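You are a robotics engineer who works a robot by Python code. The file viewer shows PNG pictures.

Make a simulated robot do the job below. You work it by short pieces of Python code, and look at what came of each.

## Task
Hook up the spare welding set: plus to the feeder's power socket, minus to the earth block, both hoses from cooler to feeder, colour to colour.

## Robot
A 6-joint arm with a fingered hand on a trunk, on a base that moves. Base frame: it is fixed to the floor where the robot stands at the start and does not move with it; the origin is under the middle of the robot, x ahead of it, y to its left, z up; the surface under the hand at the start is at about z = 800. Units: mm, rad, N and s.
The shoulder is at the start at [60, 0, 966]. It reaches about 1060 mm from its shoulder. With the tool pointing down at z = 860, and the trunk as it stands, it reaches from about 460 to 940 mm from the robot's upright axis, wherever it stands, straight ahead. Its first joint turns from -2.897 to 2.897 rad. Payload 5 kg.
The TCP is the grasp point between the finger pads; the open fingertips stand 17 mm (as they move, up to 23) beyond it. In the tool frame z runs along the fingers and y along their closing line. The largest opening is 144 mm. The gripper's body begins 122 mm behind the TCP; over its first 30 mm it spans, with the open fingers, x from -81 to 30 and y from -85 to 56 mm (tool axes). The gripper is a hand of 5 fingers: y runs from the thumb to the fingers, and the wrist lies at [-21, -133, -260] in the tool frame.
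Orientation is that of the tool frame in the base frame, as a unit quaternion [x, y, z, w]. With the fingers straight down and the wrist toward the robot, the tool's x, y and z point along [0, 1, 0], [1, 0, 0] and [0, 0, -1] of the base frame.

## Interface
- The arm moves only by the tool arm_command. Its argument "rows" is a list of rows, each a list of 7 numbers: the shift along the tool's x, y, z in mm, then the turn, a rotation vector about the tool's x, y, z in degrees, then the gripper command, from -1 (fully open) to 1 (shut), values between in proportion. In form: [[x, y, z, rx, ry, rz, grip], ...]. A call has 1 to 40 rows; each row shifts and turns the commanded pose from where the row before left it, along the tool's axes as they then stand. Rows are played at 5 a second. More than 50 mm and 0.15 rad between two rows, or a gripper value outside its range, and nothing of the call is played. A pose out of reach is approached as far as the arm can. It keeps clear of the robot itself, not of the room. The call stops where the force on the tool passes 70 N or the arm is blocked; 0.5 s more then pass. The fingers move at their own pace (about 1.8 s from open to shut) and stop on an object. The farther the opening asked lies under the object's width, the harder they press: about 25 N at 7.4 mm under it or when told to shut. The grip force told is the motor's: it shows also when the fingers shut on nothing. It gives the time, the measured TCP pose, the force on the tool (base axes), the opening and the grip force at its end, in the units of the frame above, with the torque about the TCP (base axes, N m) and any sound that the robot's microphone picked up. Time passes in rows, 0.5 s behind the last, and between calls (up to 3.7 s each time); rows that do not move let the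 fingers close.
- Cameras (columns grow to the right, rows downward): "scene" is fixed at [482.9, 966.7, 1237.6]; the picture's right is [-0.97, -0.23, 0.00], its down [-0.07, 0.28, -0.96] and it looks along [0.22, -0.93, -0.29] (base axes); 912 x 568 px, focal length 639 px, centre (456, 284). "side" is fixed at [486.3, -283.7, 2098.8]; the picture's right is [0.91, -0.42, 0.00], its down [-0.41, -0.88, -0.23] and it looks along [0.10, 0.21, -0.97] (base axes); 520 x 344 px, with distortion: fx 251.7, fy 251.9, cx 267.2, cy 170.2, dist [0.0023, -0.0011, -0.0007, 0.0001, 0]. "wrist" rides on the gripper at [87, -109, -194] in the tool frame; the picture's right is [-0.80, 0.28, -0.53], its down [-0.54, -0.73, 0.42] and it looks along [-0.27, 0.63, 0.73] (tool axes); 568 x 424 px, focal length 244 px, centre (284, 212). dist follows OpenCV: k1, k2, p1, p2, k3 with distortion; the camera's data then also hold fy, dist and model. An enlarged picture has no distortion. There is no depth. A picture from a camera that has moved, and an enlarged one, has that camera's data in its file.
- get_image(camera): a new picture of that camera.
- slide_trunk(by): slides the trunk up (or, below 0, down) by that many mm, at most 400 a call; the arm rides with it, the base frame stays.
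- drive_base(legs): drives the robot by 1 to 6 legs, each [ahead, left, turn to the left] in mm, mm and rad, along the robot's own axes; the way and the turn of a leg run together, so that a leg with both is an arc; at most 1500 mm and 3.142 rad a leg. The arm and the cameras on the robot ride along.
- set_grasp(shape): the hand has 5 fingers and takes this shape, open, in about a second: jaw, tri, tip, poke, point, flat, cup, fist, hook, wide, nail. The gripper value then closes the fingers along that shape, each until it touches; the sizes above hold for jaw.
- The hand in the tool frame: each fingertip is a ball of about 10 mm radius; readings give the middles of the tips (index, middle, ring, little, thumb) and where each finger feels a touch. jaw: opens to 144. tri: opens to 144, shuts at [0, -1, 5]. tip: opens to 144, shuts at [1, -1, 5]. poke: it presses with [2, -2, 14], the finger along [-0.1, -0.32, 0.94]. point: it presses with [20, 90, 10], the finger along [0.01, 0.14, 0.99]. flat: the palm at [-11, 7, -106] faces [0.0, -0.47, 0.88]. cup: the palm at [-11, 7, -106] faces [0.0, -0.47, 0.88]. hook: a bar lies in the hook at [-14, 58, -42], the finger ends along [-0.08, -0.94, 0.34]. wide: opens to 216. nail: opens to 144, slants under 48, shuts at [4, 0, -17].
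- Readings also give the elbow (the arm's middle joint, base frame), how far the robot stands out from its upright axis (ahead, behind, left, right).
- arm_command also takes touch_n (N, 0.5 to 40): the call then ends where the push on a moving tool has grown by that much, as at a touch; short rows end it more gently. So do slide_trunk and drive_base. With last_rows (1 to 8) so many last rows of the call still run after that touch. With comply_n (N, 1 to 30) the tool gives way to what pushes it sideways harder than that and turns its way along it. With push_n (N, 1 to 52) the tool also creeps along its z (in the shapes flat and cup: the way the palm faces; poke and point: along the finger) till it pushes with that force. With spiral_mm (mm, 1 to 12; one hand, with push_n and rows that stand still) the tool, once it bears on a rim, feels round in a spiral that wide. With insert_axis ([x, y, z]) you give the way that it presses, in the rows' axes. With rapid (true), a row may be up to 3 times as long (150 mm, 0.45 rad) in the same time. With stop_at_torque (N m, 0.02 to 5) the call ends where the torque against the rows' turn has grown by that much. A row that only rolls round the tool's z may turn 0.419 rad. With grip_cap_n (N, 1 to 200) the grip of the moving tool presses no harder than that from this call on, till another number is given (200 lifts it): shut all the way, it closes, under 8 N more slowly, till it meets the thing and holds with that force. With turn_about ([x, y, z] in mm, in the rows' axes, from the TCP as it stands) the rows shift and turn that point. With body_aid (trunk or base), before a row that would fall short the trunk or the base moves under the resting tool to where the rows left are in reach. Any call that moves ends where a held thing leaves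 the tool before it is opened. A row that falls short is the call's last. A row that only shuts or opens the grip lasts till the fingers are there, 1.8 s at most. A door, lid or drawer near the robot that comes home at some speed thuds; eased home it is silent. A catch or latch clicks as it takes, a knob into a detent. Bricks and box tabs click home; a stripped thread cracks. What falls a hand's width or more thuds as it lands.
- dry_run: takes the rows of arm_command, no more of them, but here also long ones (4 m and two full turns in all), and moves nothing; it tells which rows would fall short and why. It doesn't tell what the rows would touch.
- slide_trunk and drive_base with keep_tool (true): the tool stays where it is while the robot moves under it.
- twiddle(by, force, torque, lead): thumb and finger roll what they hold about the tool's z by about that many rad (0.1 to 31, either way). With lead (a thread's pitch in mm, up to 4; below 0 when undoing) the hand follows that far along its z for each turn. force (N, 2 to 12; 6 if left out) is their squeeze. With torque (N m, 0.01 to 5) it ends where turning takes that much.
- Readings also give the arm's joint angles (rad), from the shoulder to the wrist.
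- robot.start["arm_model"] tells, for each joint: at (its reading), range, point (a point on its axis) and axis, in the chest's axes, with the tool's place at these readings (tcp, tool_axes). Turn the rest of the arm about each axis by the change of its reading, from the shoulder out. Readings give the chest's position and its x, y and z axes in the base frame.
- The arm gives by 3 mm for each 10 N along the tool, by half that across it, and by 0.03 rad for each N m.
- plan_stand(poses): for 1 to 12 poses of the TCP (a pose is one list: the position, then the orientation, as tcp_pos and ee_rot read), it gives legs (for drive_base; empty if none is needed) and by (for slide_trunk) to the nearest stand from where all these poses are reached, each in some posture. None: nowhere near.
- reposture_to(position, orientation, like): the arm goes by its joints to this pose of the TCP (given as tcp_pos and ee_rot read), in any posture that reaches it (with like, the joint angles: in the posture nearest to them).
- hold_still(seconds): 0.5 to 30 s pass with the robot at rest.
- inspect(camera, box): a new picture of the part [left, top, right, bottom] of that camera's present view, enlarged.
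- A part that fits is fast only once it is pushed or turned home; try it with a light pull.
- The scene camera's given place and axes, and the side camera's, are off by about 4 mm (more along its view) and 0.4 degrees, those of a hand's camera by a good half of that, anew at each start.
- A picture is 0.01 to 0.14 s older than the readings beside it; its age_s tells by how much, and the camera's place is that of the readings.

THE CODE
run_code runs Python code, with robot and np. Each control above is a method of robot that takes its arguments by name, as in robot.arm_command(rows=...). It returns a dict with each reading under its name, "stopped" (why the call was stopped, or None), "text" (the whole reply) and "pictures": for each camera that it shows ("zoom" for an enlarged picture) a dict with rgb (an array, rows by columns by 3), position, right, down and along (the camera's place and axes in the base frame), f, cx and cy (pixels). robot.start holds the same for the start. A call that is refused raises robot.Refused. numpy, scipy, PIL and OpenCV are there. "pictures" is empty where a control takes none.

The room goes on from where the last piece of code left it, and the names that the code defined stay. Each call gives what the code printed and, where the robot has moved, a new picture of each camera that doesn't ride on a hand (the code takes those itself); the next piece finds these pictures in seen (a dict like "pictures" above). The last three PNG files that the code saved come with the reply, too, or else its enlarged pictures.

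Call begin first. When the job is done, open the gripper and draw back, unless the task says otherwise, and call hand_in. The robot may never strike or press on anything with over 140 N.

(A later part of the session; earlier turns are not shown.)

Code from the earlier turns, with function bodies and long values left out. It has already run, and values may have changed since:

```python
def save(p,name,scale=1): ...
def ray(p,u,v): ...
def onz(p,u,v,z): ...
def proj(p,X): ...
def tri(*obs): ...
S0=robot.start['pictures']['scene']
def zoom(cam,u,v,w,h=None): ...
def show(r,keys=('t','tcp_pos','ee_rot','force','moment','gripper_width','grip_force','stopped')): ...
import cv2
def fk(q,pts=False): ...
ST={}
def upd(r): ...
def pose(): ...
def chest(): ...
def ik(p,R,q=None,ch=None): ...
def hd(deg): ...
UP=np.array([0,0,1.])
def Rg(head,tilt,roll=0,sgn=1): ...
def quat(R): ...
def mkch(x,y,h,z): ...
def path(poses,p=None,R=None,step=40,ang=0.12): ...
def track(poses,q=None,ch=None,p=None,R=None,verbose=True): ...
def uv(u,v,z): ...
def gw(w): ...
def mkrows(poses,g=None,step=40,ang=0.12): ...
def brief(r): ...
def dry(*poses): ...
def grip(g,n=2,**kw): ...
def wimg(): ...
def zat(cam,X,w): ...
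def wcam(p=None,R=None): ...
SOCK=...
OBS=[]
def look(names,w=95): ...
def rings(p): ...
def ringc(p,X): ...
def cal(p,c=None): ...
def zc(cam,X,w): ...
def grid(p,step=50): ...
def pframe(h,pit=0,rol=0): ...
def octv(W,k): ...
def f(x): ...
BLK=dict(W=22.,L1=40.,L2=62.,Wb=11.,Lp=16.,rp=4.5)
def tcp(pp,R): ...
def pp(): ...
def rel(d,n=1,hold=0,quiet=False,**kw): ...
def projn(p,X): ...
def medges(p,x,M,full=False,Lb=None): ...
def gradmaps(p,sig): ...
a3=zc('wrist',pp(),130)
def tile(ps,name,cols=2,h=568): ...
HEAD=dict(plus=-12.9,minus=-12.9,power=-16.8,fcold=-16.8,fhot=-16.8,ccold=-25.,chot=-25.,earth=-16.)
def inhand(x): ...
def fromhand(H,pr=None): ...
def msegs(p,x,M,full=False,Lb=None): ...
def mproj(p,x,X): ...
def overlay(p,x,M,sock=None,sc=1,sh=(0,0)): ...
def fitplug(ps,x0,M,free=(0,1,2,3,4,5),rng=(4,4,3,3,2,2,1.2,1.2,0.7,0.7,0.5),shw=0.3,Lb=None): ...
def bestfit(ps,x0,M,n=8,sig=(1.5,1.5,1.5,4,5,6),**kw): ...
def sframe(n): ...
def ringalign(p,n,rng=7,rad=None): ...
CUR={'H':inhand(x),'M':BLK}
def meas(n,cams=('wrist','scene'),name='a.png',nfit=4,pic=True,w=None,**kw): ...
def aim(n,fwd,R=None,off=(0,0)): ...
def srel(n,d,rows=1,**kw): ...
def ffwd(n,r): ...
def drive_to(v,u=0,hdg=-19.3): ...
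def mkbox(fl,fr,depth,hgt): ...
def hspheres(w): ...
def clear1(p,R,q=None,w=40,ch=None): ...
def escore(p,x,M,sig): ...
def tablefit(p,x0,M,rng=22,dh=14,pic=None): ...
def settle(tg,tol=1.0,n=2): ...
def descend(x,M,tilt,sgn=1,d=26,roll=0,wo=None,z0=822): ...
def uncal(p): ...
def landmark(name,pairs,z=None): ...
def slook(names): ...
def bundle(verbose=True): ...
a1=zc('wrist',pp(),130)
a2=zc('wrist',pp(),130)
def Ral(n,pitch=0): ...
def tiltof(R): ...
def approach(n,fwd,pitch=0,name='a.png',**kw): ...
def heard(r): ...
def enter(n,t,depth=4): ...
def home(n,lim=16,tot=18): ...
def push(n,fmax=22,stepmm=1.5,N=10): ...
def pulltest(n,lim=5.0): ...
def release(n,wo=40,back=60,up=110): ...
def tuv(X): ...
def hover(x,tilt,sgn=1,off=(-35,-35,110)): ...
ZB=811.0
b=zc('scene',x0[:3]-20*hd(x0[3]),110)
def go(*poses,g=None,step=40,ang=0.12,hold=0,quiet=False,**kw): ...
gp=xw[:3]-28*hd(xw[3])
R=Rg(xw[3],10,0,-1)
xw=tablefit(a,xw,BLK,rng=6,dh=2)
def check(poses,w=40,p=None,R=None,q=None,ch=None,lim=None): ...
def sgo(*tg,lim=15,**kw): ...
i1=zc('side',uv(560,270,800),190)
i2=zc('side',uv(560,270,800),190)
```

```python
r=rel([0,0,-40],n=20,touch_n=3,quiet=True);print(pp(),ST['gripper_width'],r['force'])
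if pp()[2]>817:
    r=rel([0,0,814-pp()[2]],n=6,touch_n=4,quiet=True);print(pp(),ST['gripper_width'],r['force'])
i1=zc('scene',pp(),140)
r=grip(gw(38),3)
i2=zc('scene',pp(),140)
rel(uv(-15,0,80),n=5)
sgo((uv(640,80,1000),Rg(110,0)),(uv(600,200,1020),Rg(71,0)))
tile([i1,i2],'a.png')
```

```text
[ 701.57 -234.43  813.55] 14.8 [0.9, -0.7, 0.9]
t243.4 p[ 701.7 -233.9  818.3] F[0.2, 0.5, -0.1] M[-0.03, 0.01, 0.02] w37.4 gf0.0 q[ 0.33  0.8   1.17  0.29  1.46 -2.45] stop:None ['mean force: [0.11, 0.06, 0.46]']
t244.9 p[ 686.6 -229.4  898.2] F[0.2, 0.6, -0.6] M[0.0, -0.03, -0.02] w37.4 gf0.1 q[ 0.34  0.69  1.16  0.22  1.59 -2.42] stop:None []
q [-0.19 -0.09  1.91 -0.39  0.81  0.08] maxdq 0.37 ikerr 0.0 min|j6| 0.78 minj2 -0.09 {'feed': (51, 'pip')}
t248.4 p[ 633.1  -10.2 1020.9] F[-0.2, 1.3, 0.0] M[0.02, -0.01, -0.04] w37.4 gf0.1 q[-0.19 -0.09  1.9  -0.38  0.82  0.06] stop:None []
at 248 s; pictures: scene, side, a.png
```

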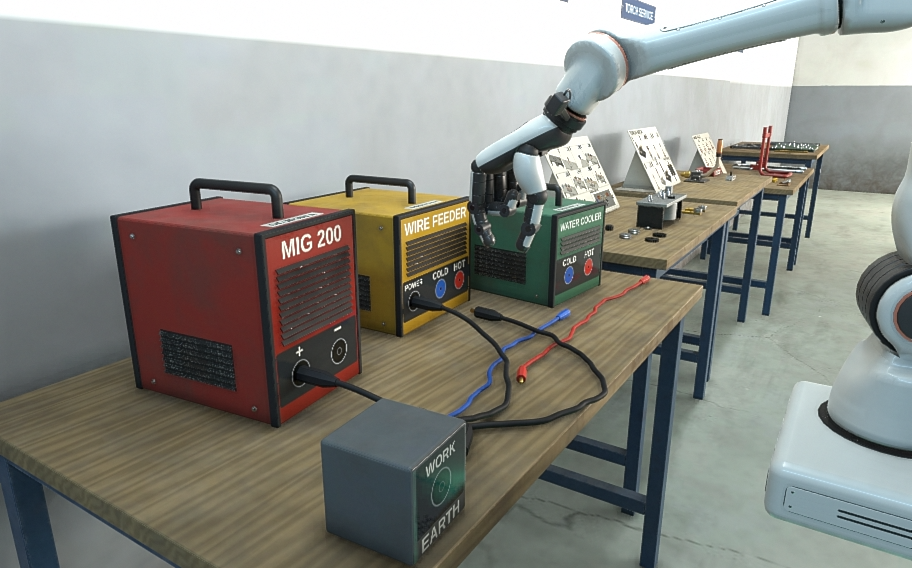

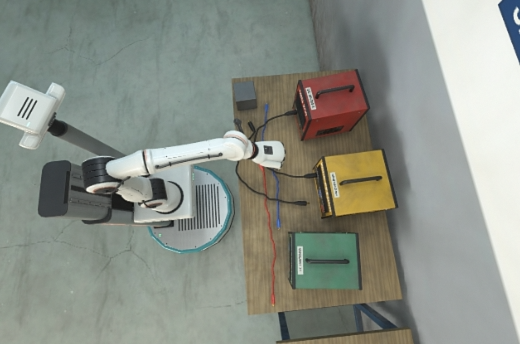

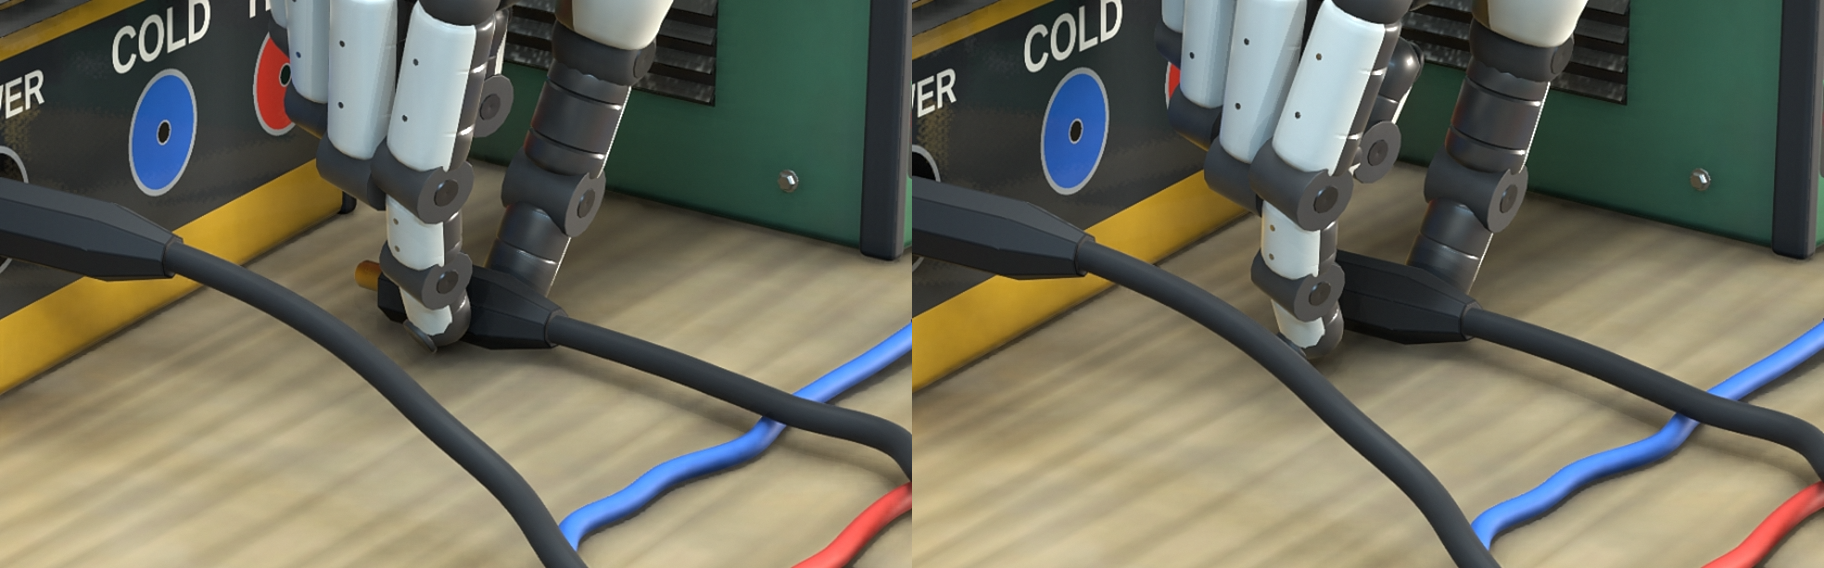

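```python
r=upd(robot.slide_trunk(by=-150,keep_tool=True));brief(r)
drive_to(520,-200)
print(tuv(pose()[0]),ST['chest position'])
E=SOCK['earth'];h=HEAD['earth']
ims=[]
for o,hh,tl in [((-140,-40,110),30,15),((-130,-60,40),-16,30),((-90,0,20),-16,35)]:
    sgo(tcp(E+sframe('earth')@np.array(o,float),Rg(hh,tl)),hold=3,quiet=True)
    slook(['earth']);ims.append(zc('wrist',E+[0,0,10],230))
bundle()
tile([grid(cv2.resize(p['rgb'],None,fx=1,fy=1)) for p in ims],'a.png',cols=3,h=424);EIM=ims
```

```text
t251.3 p[ 633.6   -9.9 1021.4] F[0.4, 0.9, -0.6] M[-0.03, -0.02, 0.0] w37.4 gf0.0 q[-0.19 -0.07  1.52 -0.47  1.25 -0.14] stop:None []
t254.2 p[ 588.9  458.8 1020.6] F[-0.8, 0.9, 1.0] M[0.01, 0.02, -0.02] w37.4 gf0.1 q[-0.19 -0.07  1.52 -0.47  1.25 -0.14] stop:None []
[-12.7, 556.3, -0.326]
[ 404.16  627.66 1020.6 ] [-13.0, 558.9, 837.2]
q [-0.18 -0.44  1.99 -0.74  1.2   0.77] maxdq 0.16 ikerr 0.0 min|j6| 1.17 minj2 -0.44 {}
earth [ 1.85 -2.24]; 
q [-0.43 -0.32  2.15 -1.27  1.48  1.96] maxdq 0.23 ikerr 0.0 min|j6| 1.21 minj2 -0.44 {}
t257.2 p[476.8 422.9 972.8] F[-0.7, -0.5, 0.2] M[0.02, 0.03, -0.01] w37.4 gf0.1 q[-0.19 -0.44  2.   -0.77  1.2   0.82] stop:None ["out of reach, approached as far as the arm can: row 1 (row 1: the arm would meet the robot's body; short by 6.0 mm and 0.07 rad)"]
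Traceback (most recent call last):
  File "code55", line 7, in <module>
    sgo(tcp(E+sframe('earth')@np.array(o,float),Rg(hh,tl)),hold=3,quiet=True)
    ~~~^^^^^^^^^^^^^^^^^^^^^^^^^^^^^^^^^^^^^^^^^^^^^^^^^^^^^^^^^^^^^^^^^^^^^^
  File "code48", line 10, in sgo
    check(tg,max(ST['gripper_width'],22),lim=lim);return go(*tg,**kw)
                                                         ~~^^^^^^^^^^
  File "code43", line 7, in go
    brief(r);raise RuntimeError('move fell short')
             ^^^^^^^^^^^^^^^^^^^^^^^^^^^^^^^^^^^^^
RuntimeError: move fell short
at 257 s; pictures: scene, side, 352_zoom.png, 353_zoom.png
```

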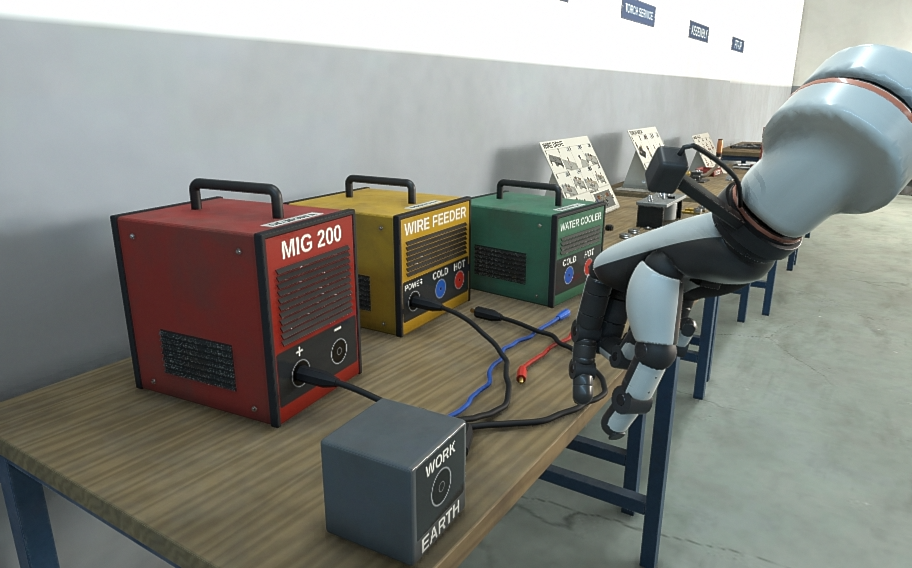

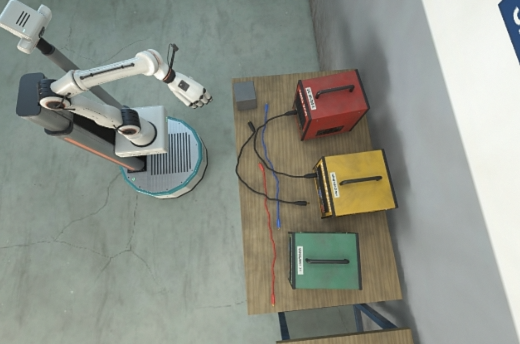

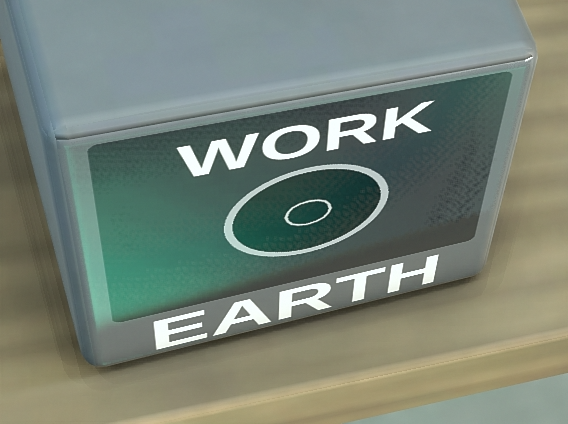

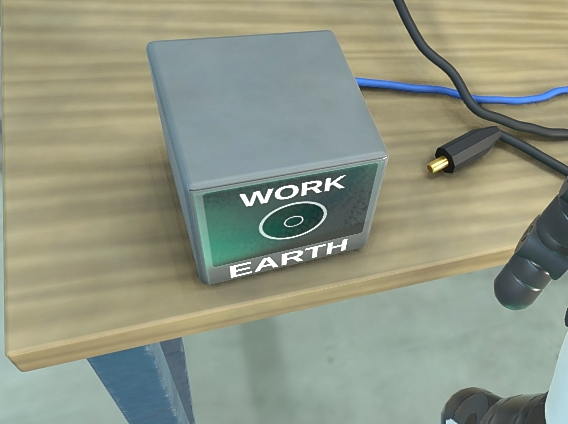

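```python
p=cal([o for o in OBS if o['name']=='earth' and o['cam']=='wrist'][-1])
def edgehead(p,a,b):
    n=np.cross(ray(p,*a)[1],ray(p,*b)[1]);d=np.cross(n,UP);return (np.degrees(np.arctan2(d[1],d[0]))%180)-90
print(edgehead(p,(100,143.5),(505,72)),edgehead(p,(115,322),(470,254)),edgehead(p,(60,137),(528,58)))
r=upd(robot.drive_base(legs=[[-70,0,0]],keep_tool=True));brief(r)
for o,hh,tl in [((-110,-70,40),-10,30),((-80,0,20),-16,35),((-90,-90,90),40,10)]:
    sgo(tcp(E+sframe('earth')@np.array(o,float),Rg(hh,tl)),hold=3,quiet=True)
    slook(['earth']);ims.append(zc('wrist',E+[0,0,10],230))
bundle()
x0=np.r_[uv(495,485,ZB),100,0,0]
a=zc('wrist',x0[:3]-20*hd(x0[3]),150);d=zc('side',x0[:3]-20*hd(x0[3]),87)
xd=tablefit(d,x0,BLK,dh=20);print(tuv(xd[:3]))
tile([ims[1],ims[2],overlay(a,xd,BLK),overlay(d,xd,BLK,None,1.5)],'a.png',cols=2,h=424)
```

```text
-15.88473602879904 -18.716919076799186 -16.16217517860632
t259.2 p[480.7 421.9 973.2] F[0.6, 0.0, 0.3] M[0.0, 0.04, 0.03] w37.4 gf0.1 q[-0.15 -0.24  1.84 -0.74  1.14  0.82] stop:None []
q [-0.28 -0.14  1.98 -1.18  1.24  1.88] maxdq 0.24 ikerr 0.0 min|j6| 1.12 minj2 -0.24 {}
earth [-0.62 -3.79]; 
q [-0.46  0.03  1.9  -1.32  1.38  2.17] maxdq 0.11 ikerr 0.0 min|j6| 1.28 minj2 -0.09 {}
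earth [-0.95 -2.53]; 
q [ 0.01 -0.08  1.71 -0.52  1.03  0.41] maxdq 0.27 ikerr 0.0 min|j6| 0.98 minj2 -0.13 {'earth': (57, 'idx')}
earth [ 3.76 -2.77]; 
plus [889.13 202.19 858.73] wr0.8 wr1.3 wr0.6 wr0.4 wr1.0 wr1.8 wr0.9 sc0.1
minus [868.76 114.43 858.73] wr1.0 wr1.1 wr0.6 wr0.4 wr0.9 wr0.2 wr1.6 sc0.1
power [ 827.74 -149.79  858.71] wr0.8 wr0.7 wr0.2 sc0.1 wr0.4 wr0.3
fcold [ 799.12 -240.37  858.71] wr1.0 wr0.7 wr0.4 wr0.5 sc0.1 wr0.4
fhot [ 776.4  -312.12  858.72] wr0.7 wr0.3 sc0.0 wr0.4
ccold [ 551.32 -404.    858.77] wr0.4 sc0.1
chot [ 512.29 -485.47  858.73] sc0.0
earth [627.61 420.6  859.11] sc0.1 wr0.5 wr0.8 wr0.1 wr0.6
L1 [ 745.04 -142.21  810.6 ] wr0.2 sc0.0 si0.0
L2 [590.05 260.84 810.53] wr0.4 sc0.1
{'wrist': array([-1.58, -2.7 , -1.65, -0.04, -0.06,  0.08]), 'scene': array([-3.03, -3.76,  4.24,  0.03,  0.01, -0.16]), 'side': array([ 1.07,  0.63, -0.17, -0.12,  0.22,  0.01])}
table fit [641.64 271.03 811.    91.88   0.    -0.73] score 89
[516.   467.87 811.  ]
at 265 s; pictures: scene, side, a.png
```

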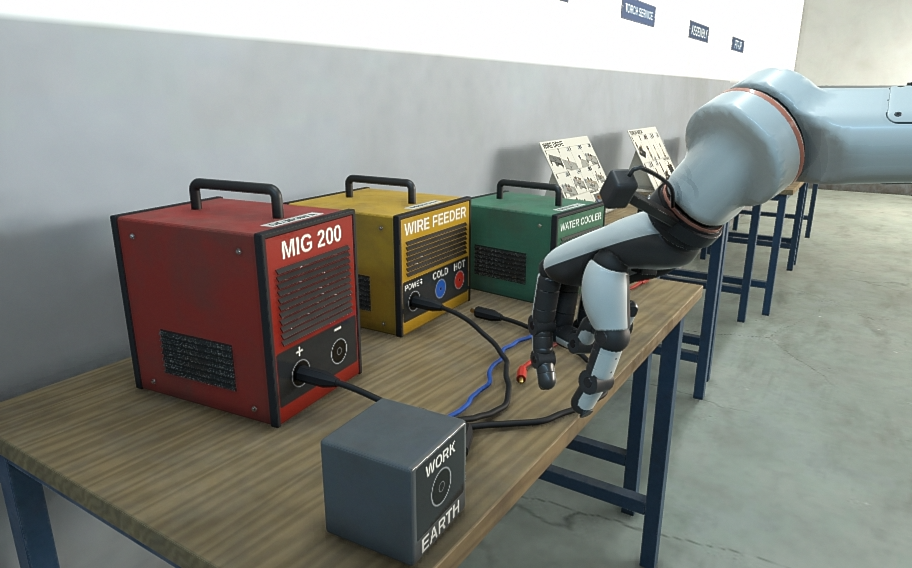

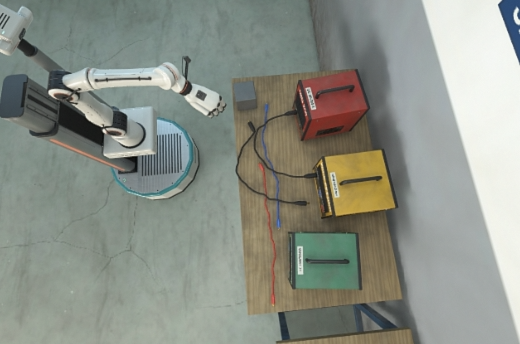

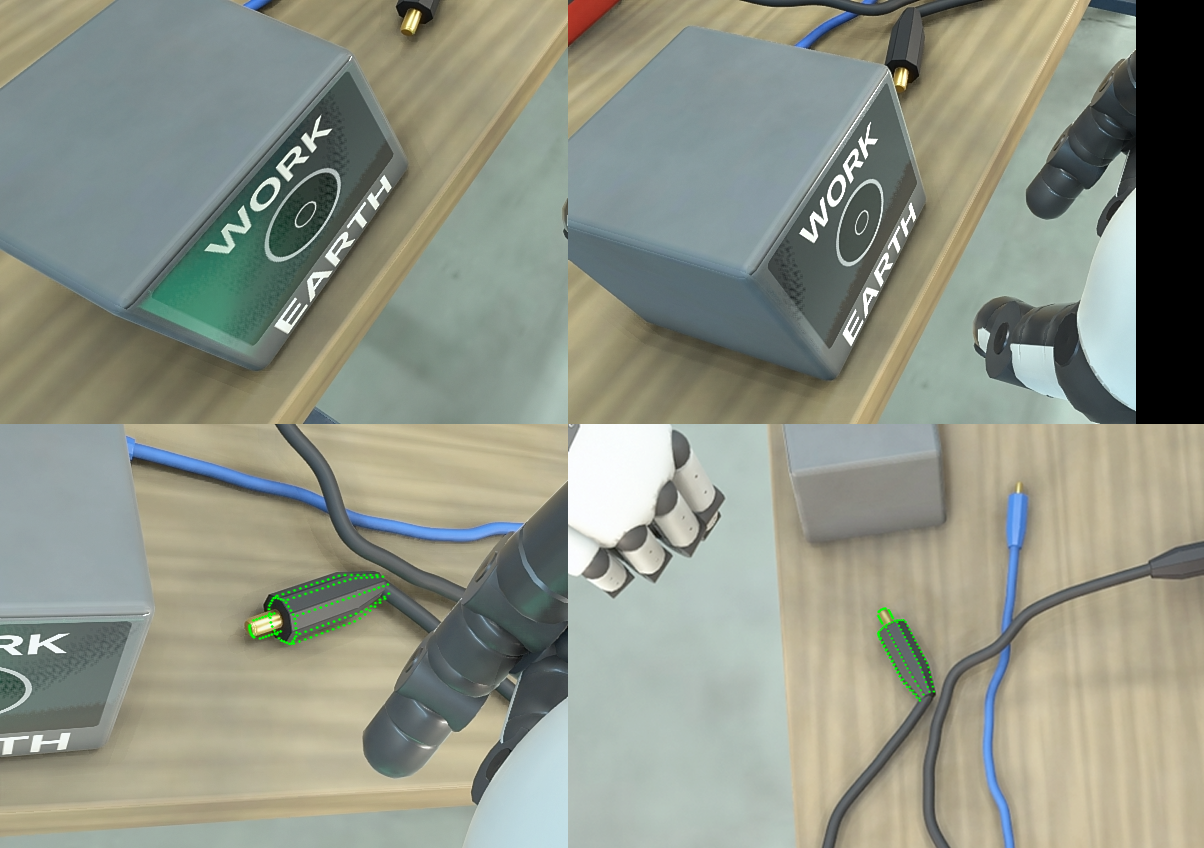

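```python
print(edgehead(ims[1],(132,308),(351,57)),edgehead(ims[2],(750-568,273),(889-568,70)))
HEAD['earth']=-16.2
sgo(hover(xd,35,1,(-75,-10,100)),hold=3,quiet=True)
a=zc('wrist',xd[:3]-20*hd(xd[3]),130);xw=tablefit(a,xd,BLK,rng=9,dh=6)
gp=xw[:3]-27*hd(xw[3]);R=Rg(xw[3],35)
check([tcp([*gp[:2],865],R),tcp([*gp[:2],815],R)],34,lim=15)
descend(xw,BLK,35,1,27,wo=35)
a1=zc('wrist',pp(),130)
r=grip(1.0,n=5,grip_cap_n=14)
a2=zc('wrist',pp(),130)
r=rel([0,0,45],n=5,hold=2);print(r['fingertips'])
a3=zc('wrist',pp()+15*hd(xw[3]),130);b=zc('scene',pp(),130)
tile([overlay(a,xw,BLK),a1,a2,a3,b],'a.png',cols=3,h=424)
```

```text
-15.286671996451517 -16.804891611369783
q [ 0.46  1.11  0.21  0.24  1.92 -1.07] maxdq 0.62 ikerr 36.8 min|j6| 0.98 minj2 -0.01 {}
Traceback (most recent call last):
  File "code57", line 3, in <module>
    sgo(hover(xd,35,1,(-75,-10,100)),hold=3,quiet=True)
    ~~~^^^^^^^^^^^^^^^^^^^^^^^^^^^^^^^^^^^^^^^^^^^^^^^^
  File "code48", line 10, in sgo
    check(tg,max(ST['gripper_width'],22),lim=lim);return go(*tg,**kw)
    ~~~~~^^^^^^^^^^^^^^^^^^^^^^^^^^^^^^^^^^^^^^^^
  File "code48", line 7, in check
    if lim is not None and (me>1 or min(v[0] for v in best.values())<lim): raise RuntimeError('not clear')
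                                                                           ^^^^^^^^^^^^^^^^^^^^^^^^^^^^^^^
RuntimeError: not clear
at 265 s; pictures: none, as the robot has not moved
```

```python
ch=mkch(*uv(-165,460,0)[:2],-18.7,837)
gp=xd[:3]-27*hd(xd[3]);R=Rg(xd[3],35);E=SOCK['earth'];h=HEAD['earth']
p0=tcp([*gp[:2],900],R);q,e=ik(*p0,[0.3,0.3,0,1.4,0.3,1,-0.6],ch)
check([hover(xd,35,1,(-75,-10,100)),tcp([*gp[:2],815],R),tcp([*gp[:2],880],R),tcp(uv(430,470,890),Rg(50,35)),tcp(uv(370,550,880),Rg(10,35)),tcp(E-75*hd(h),Rg(h,35)),tcp(E-27*hd(h),Rg(h,30))],30,*p0,q,ch)
sgo((uv(400,520,1000),Rg(60,10)),quiet=True)
drive_to(460,-165)
sgo(hover(xd,35,1,(-75,-10,100)),hold=3,quiet=True)
a=zc('wrist',xd[:3]-20*hd(xd[3]),130);xw=tablefit(a,xd,BLK,rng=9,dh=6)
gp=xw[:3]-27*hd(xw[3]);R=Rg(xw[3],35)
check([tcp([*gp[:2],865],R),tcp([*gp[:2],815],R)],34,lim=15)
descend(xw,BLK,35,1,27,wo=35)
a1=zc('wrist',pp(),130)
r=grip(1.0,n=5,grip_cap_n=14)
a2=zc('wrist',pp(),130)
r=rel([0,0,45],n=5,hold=2);print(r['fingertips'])
a3=zc('wrist',pp()+15*hd(xw[3]),130);b=zc('scene',pp(),130)
tile([overlay(a,xw,BLK),a1,a2,a3,b],'a.png',cols=3,h=424)
```

```text
q [-0.61  0.06  1.87 -1.3   1.56  2.13] maxdq 0.66 ikerr 0.0 min|j6| 0.47 minj2 -0.46 {'earth': (8, 'idx'), 'table': (25, 'pip')}
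q [ 0.1   0.05  1.46 -0.21  1.14 -0.19] maxdq 0.20 ikerr 0.0 min|j6| 1.04 minj2 -0.05 {}
t267.2 p[623.  263.  997.8] F[0.3, -1.1, -0.6] M[0.01, 0.01, 0.0] w37.4 gf0.1 q[ 0.11  0.05  1.47 -0.2   1.13 -0.19] stop:None []
[-4.9, 482.6, -0.329]
q [ 0.43  0.62  1.01  0.33  1.72 -1.2 ] maxdq 0.25 ikerr 0.0 min|j6| 1.16 minj2 0.12 {}
table fit [643.14 274.38 811.    92.29   0.    -1.76] score 101
q [ 0.38  0.53  1.39  0.5   1.44 -1.28] maxdq 0.11 ikerr 0.0 min|j6| 1.44 minj2 0.50 {'table': (25, 'pip')}
down: pinch-gp [ 1.06  0.79 14.71] ['touch: [-, -, -, -, [-6.6, -29.8, 17.0]]'] [0.6, 0.0, 1.4] True
t278.8 p[643.9 245.  818.3] F[0.3, 0.0, 1.4] M[-0.01, 0.06, -0.02] w14.2 gf6.7 q[ 0.38  0.52  1.4   0.51  1.43 -1.29] stop:None ['mean force: [-0.44, -0.08, 1.74]', 'touch: [[0.8, 10.7, 5.9], -, -, -, [-0.6, -12.7, 5.4]]']
t280.5 p[644.9 244.5 863. ] F[-1.4, 0.0, -1.4] M[0.0, 0.0, 0.01] w16.7 gf14.2 q[ 0.38  0.49  1.34  0.46  1.51 -1.24] stop:None ['mean force: [-0.21, 0.22, -0.46]', 'touch: [[1.0, 10.4, 4.6], -, -, -, [1.0, -12.9, 4.7]]']
[[0.9, 16.7, 6.5], [-11.4, -2.9, -83.1], [-34.2, -6.1, -92.6], [-52.7, -7.4, -100.1], [1.3, -19.6, 4.4]]
at 282 s; pictures: scene, side, a.png
```

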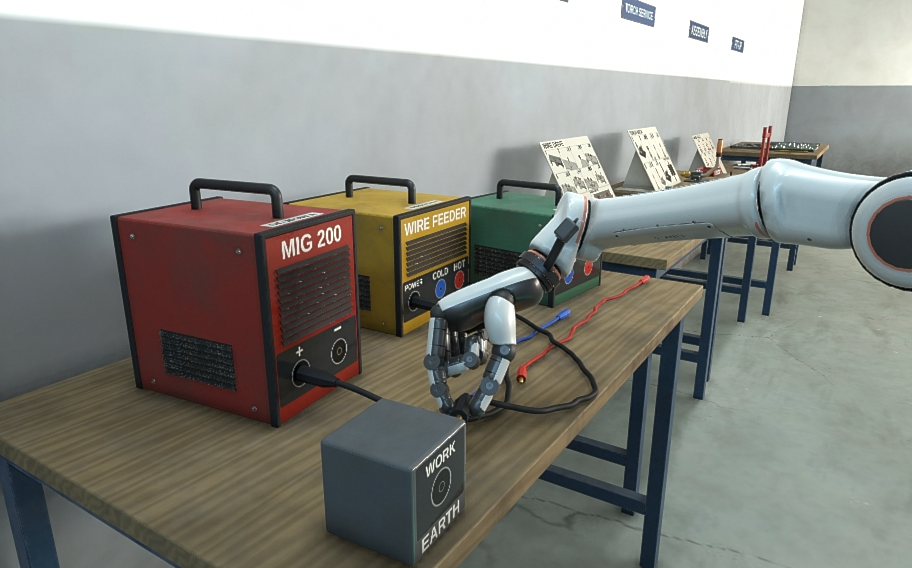

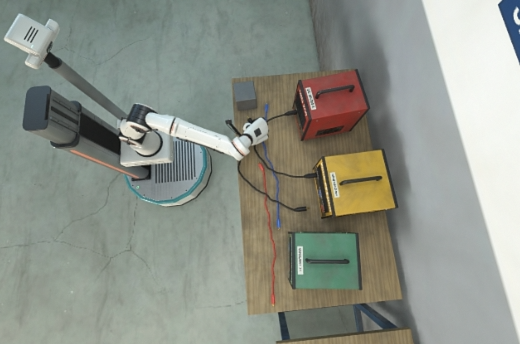

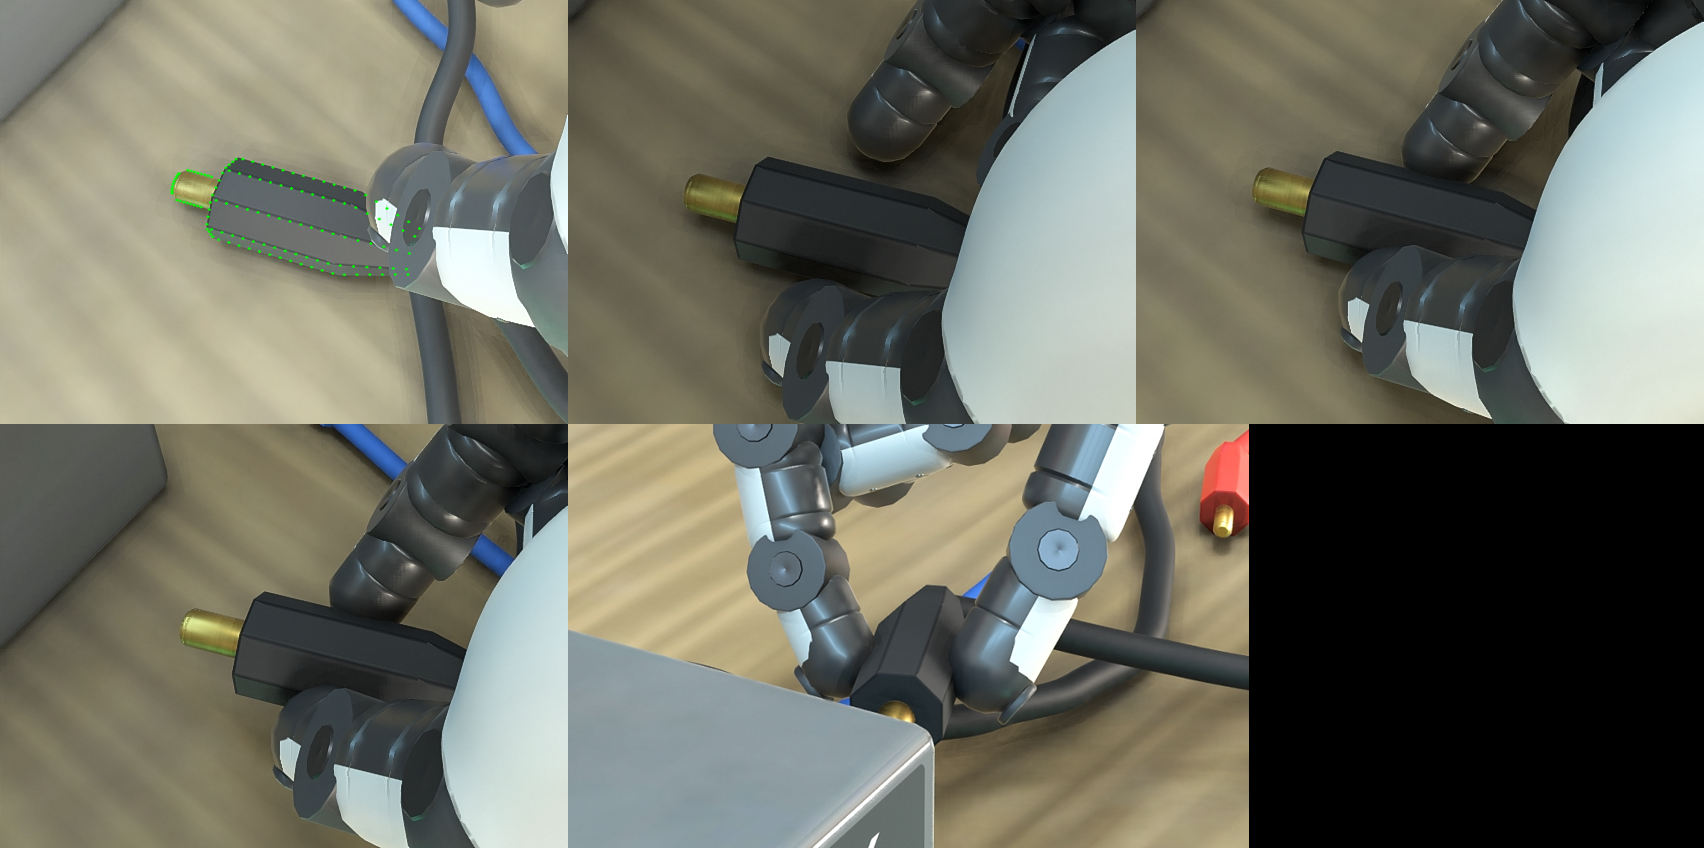

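```python
x,sh,e=bestfit([a3,b],np.r_[pp()+26*hd(xw[3])-[0,0,3],xw[3],2,0],BLK,n=6);print(x,sh,e,pp());CUR.update(H=inhand(x),M=BLK)
sgo(tcp(uv(480,460,885),Rg(70,35)),step=12,ang=0.06,quiet=True)
r=upd(robot.drive_base(legs=[[-80,20,0]],keep_tool=True));brief(r)
tg=[tcp(uv(420,490,885),Rg(40,35)),tcp(uv(378,550,875),Rg(5,35)),aim('earth',-16,Ral('earth'))]
sgo(*tg,step=12,ang=0.06,hold=2)
x,t=meas('earth')
```

```text
[643.26 273.18 855.95  93.19   1.06  -1.37] [[-0.    0.  ]
 [-0.73 -0.48]] 128.30689413202964 [644.29 247.93 859.31]
q [ 0.36  0.11  1.78  0.62  1.09 -0.88] maxdq 0.17 ikerr 0.0 min|j6| 1.09 minj2 0.11 {}
t286.0 p[604.8 272.4 888.7] F[1.4, -0.2, -1.3] M[-0.01, 0.02, -0.03] w16.6 gf14.1 q[ 0.35  0.34  1.49  0.57  1.12 -0.82] stop:None ['touch: [[0.6, 10.4, 4.4], -, -, -, [0.2, -11.9, 3.7]]']
q [-0.54  0.13  1.82 -1.33  1.47  2.2 ] maxdq 0.57 ikerr 0.0 min|j6| 0.42 minj2 -0.20 {'earth': (39, 'idx')}
t292.7 p[567.8 437.2 867. ] F[1.4, 0.0, -0.9] M[0.01, 0.03, 0.04] w16.5 gf14.2 q[-0.54  0.12  1.83 -1.34  1.46  2.21] stop:None ['mean force: [0.05, 0.03, -0.41]', 'touch: [[0.8, 9.9, 5.0], -, -, -, [0.9, -11.8, 4.0]]']
tip(fwd,left,up) [-16.06   0.72   1.75] dyaw -0.2 pitch 3.0 roll 2.7 | pinch [-58.65  -0.33   4.16] | sh [ 0.04 -0.04] score 152 rings [array([ 0.2, -0.8, 19.3, 55.7]), array([-0.1, -0.1, 19.3, 61.3])]
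at 293 s; pictures: scene, side, a.png
```

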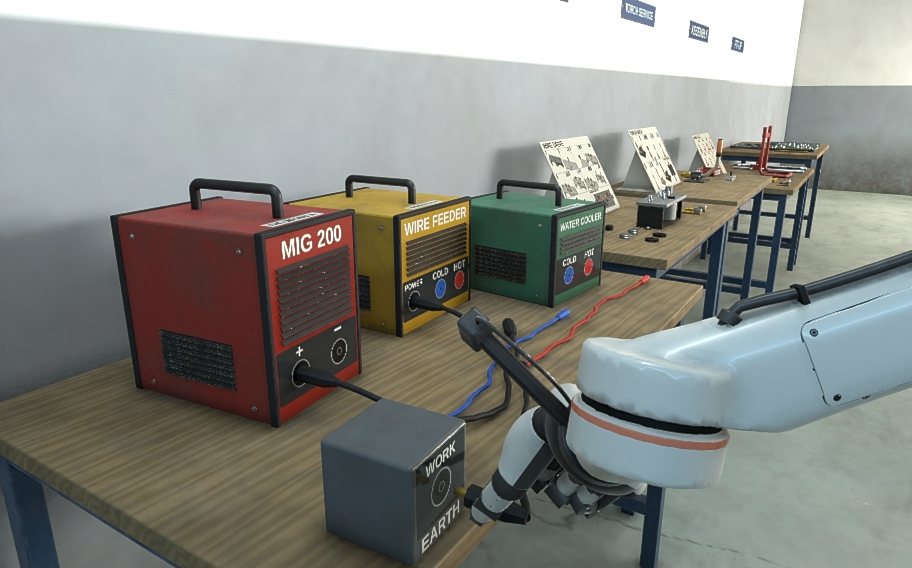

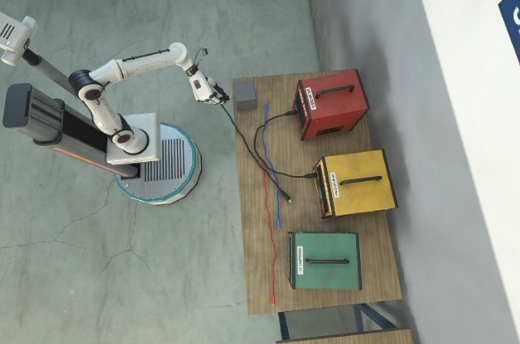

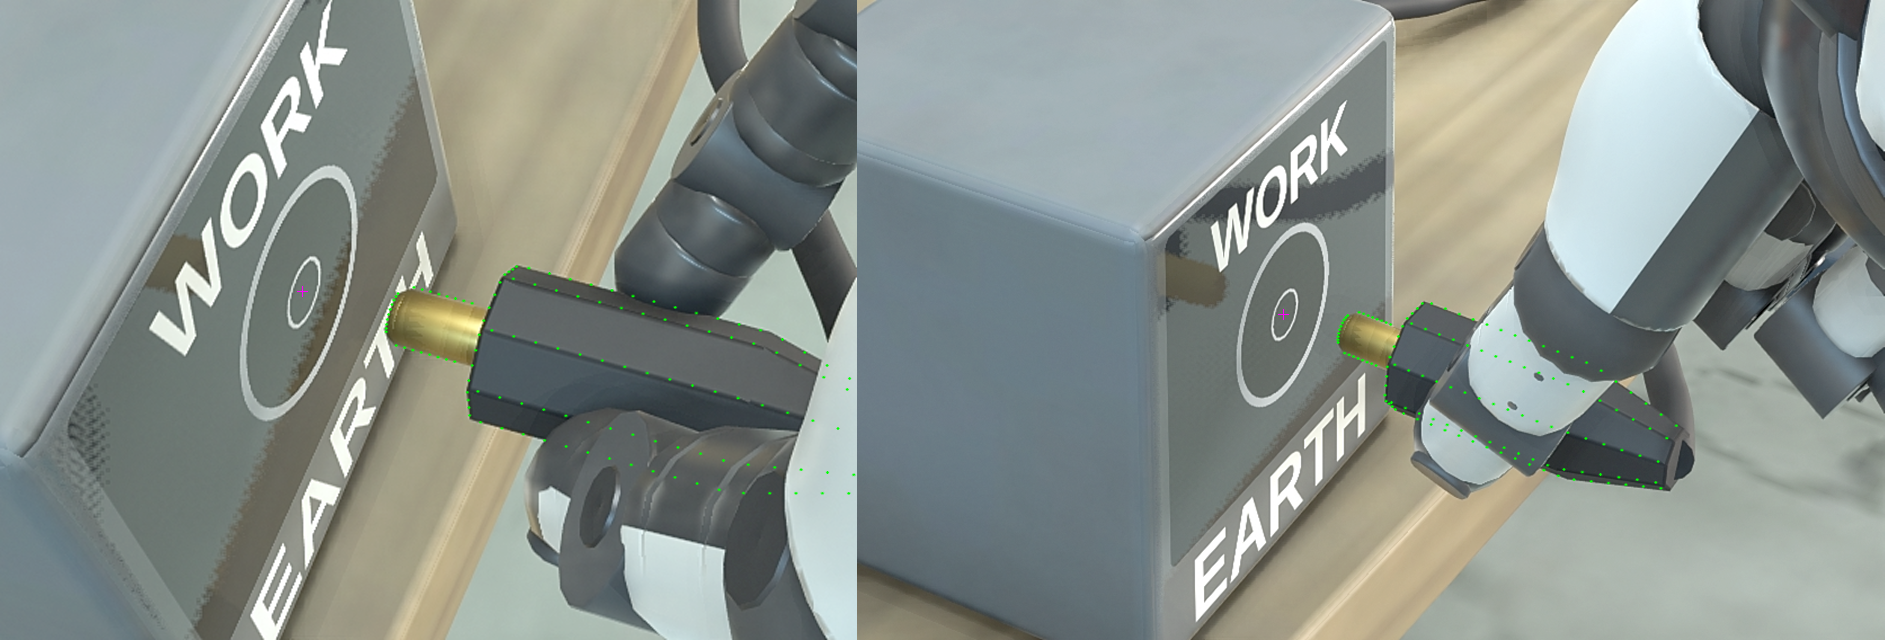

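```python
def pics(n,name='a.png'):
    C=SOCK[n]-20*hd(HEAD[n]);tile([zc('wrist',C,110),zc('scene',C,max(110,140*1000/np.linalg.norm(C-S0['position'])))],name)
x,t=approach('earth',-6,pic=False)
x,t=enter('earth',t)
if t[0]>2 and np.hypot(*t[1:])<1.5:
    r=srel('earth',[16-t[0]-2,0,0],8,touch_n=12)
    ok=bool(heard(r)) or push('earth');print(ok)
pics('earth')
```

```text
tilt 31.2 tip(fwd,left,up) [-5.96  0.34 -0.2 ] dyaw -0.0 pitch -0.0 roll 2.9 | pinch [-47.74  -1.34   3.28] | sh [-0.07 -0.04] score 174 rings [array([-0.8, -1.3, 19.3, 46.5]), array([-0.1, -0.1, 19.3, 53.2])]
t294.3 pinch [-45.05  -2.33   4.99] F(sock) [ 0.26  0.91 -1.  ] w16.5 gf14.5 tips [2.4, 16.6, 5.7] [1.3, -19.6, 4.4] []
t296.0 pinch [-38.09  -1.56   3.49] F(sock) [-2.56  0.19  1.  ] w16.1 gf14.1 tips [2.4, 16.6, 5.7] [1.3, -19.6, 4.4] []
tip(fwd,left,up) [ 4.07 -0.09 -0.08] dyaw 0.2 pitch -0.0 roll 2.8 | pinch [-38.09  -1.56   3.49] | sh [-0.06 -0.02] score 144 rings [array([ 0.9, -0.5, 19.3, 36.5]), array([-0.1, -0. , 19.3, 46.6])]
t297.9 pinch [-29.69  -2.87   5.89] F(sock) [-8.46  0.46 -0.5 ] w16.0 gf14.2 tips [1.1, 17.4, 5.6] [-0.1, -19.9, 3.6] []
t298.6 pinch [-30.25  -2.72   4.59] F(sock) [-10.45   1.55  -0.1 ] w16.0 gf13.8 tips [1.1, 17.4, 5.6] [-0.1, -19.9, 3.6] ['mean force: [-9.27, 3.44, -0.66]']
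t299.4 pinch [-29.22  -1.28   5.48] F(sock) [-13.23   0.74   0.4 ] w16.2 gf14.2 tips [1.1, 17.4, 5.6] [-0.1, -19.9, 3.6] ['mean force: [-11.92, 4.28, 0.14]']
t300.1 pinch [-27.9   -2.25   5.98] F(sock) [-14.7    1.14  -0.4 ] w16.2 gf14.1 tips [1.1, 17.4, 5.6] [-0.1, -19.9, 3.6] ['mean force: [-14.27, 4.4, 0.02]']
t300.8 pinch [-27.54  -2.04   5.68] F(sock) [-16.66  -0.36   0.2 ] w16.2 gf14.1 tips [1.1, 17.4, 5.6] [-0.1, -19.9, 3.6] ['mean force: [-15.76, 5.52, 0.31]']
t301.5 pinch [-24.78  -2.58   4.88] F(sock) [-14.22   1.28   0.2 ] w16.2 gf14.2 tips [0.7, 16.5, 4.6] [-0.1, -19.9, 3.6] ['mean force: [-12.18, 5.08, -0.16]', 'heard: snap']
True
at 302 s; pictures: scene, side, a.png
```

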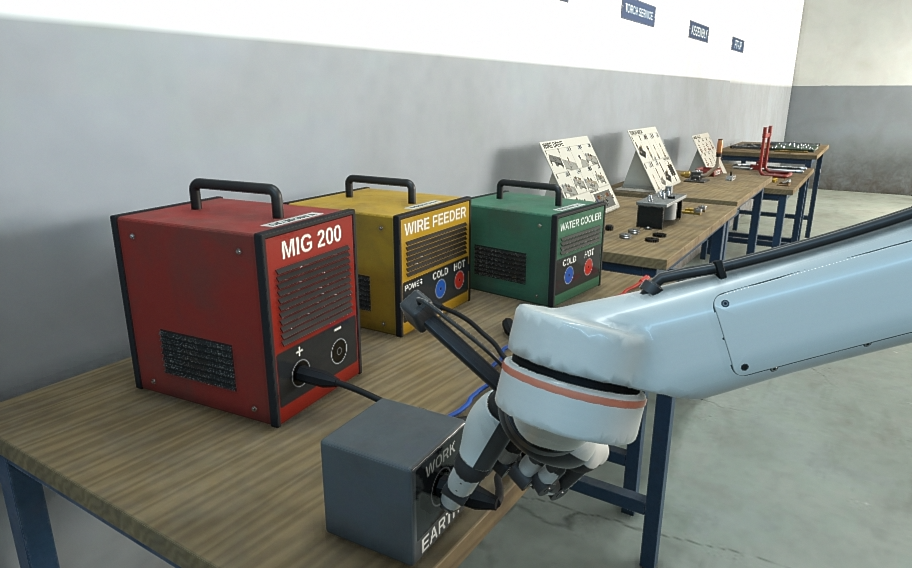

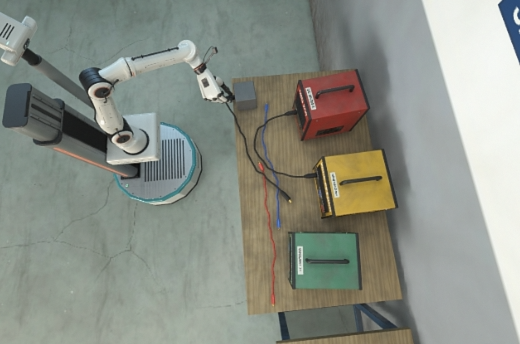

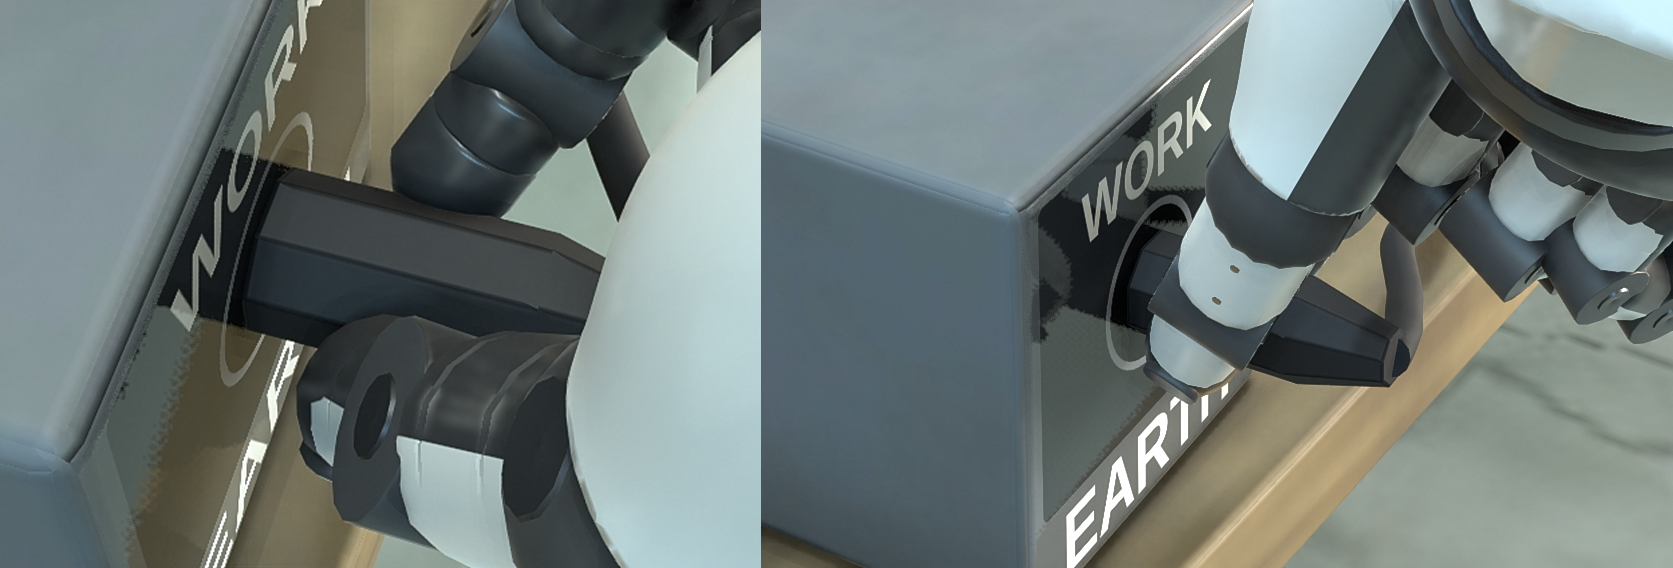

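```python
if pulltest('earth'):
    release('earth',back=20,up=130)
    d=zc('side',uv(660,80,ZB),87)
    xd=tablefit(d,np.r_[uv(700,35,ZB),-62,0,0],BLK,rng=30,dh=16);print(tuv(xd[:3]))
    save({'rgb':overlay(d,xd,BLK,None,2)},'b.png')
```

```text
t302.6 pinch [-26.26  -1.77   4.48] F(sock) [-1.99  3.27 -0.5 ] w16.2 gf14.1 tips [0.7, 16.5, 4.6] [2.6, -20.7, 4.9] ['mean force: [-2.37, 2.86, -1.02]']
t303.5 pinch [-26.73  -1.6    4.18] F(sock) [ 0.19  1.51 -1.  ] w16.2 gf13.8 tips [0.7, 16.5, 4.6] [2.6, -20.7, 4.9] ['mean force: [1.52, 1.79, -1.15]']
t304.4 pinch [-26.86  -1.53   4.28] F(sock) [ 2.45  1.23 -0.9 ] w16.3 gf14.0 tips [0.7, 16.5, 4.6] [2.6, -20.7, 4.9] ['mean force: [2.36, 0.94, -1.68]']
t305.3 pinch [-26.61  -2.71   4.09] F(sock) [ 4.83  2.03 -1.  ] w16.4 gf14.2 tips [0.7, 16.5, 4.6] [2.6, -20.7, 4.9] ['mean force: [4.88, 0.91, -0.96]']
t306.3 pinch [-26.79  -2.44   4.29] F(sock) [ 7.14  0.51 -1.9 ] w16.3 gf14.0 tips [0.7, 16.5, 4.6] [2.6, -20.7, 4.9] ['mean force: [6.41, -0.63, -2.55]']
pull 6.331246921993919 []
t307.2 pinch [-26.39  -2.74   4.49] F(sock) [ 2.21  2.41 -2.  ] w16.3 gf13.5 tips [0.7, 16.5, 4.6] [2.6, -20.7, 4.9] ['mean force: [3.13, 1.56, -2.08]']
t309.3 p[596.8 426.5 866.1] F[-0.1, 0.7, 0.1] M[0.04, -0.03, 0.02] w40.6 gf0.1 q[-0.5   0.21  1.69 -1.3   1.48  2.09] stop:None ['mean force: [0.68, 0.03, -0.43]']
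t310.8 pinch [-53.25  -2.42  50.99] F(sock) [ 0.24  0.59 -0.8 ] w40.6 gf0.0 tips [0.1, 30.5, 7.0] [-0.3, -31.0, 4.5] []
table fit [ 653.9  -201.97  811.    -72.88    0.      0.63] score 106
[683.91  25.5  811.  ]
at 312 s; pictures: scene, side, a.png, b.png
```

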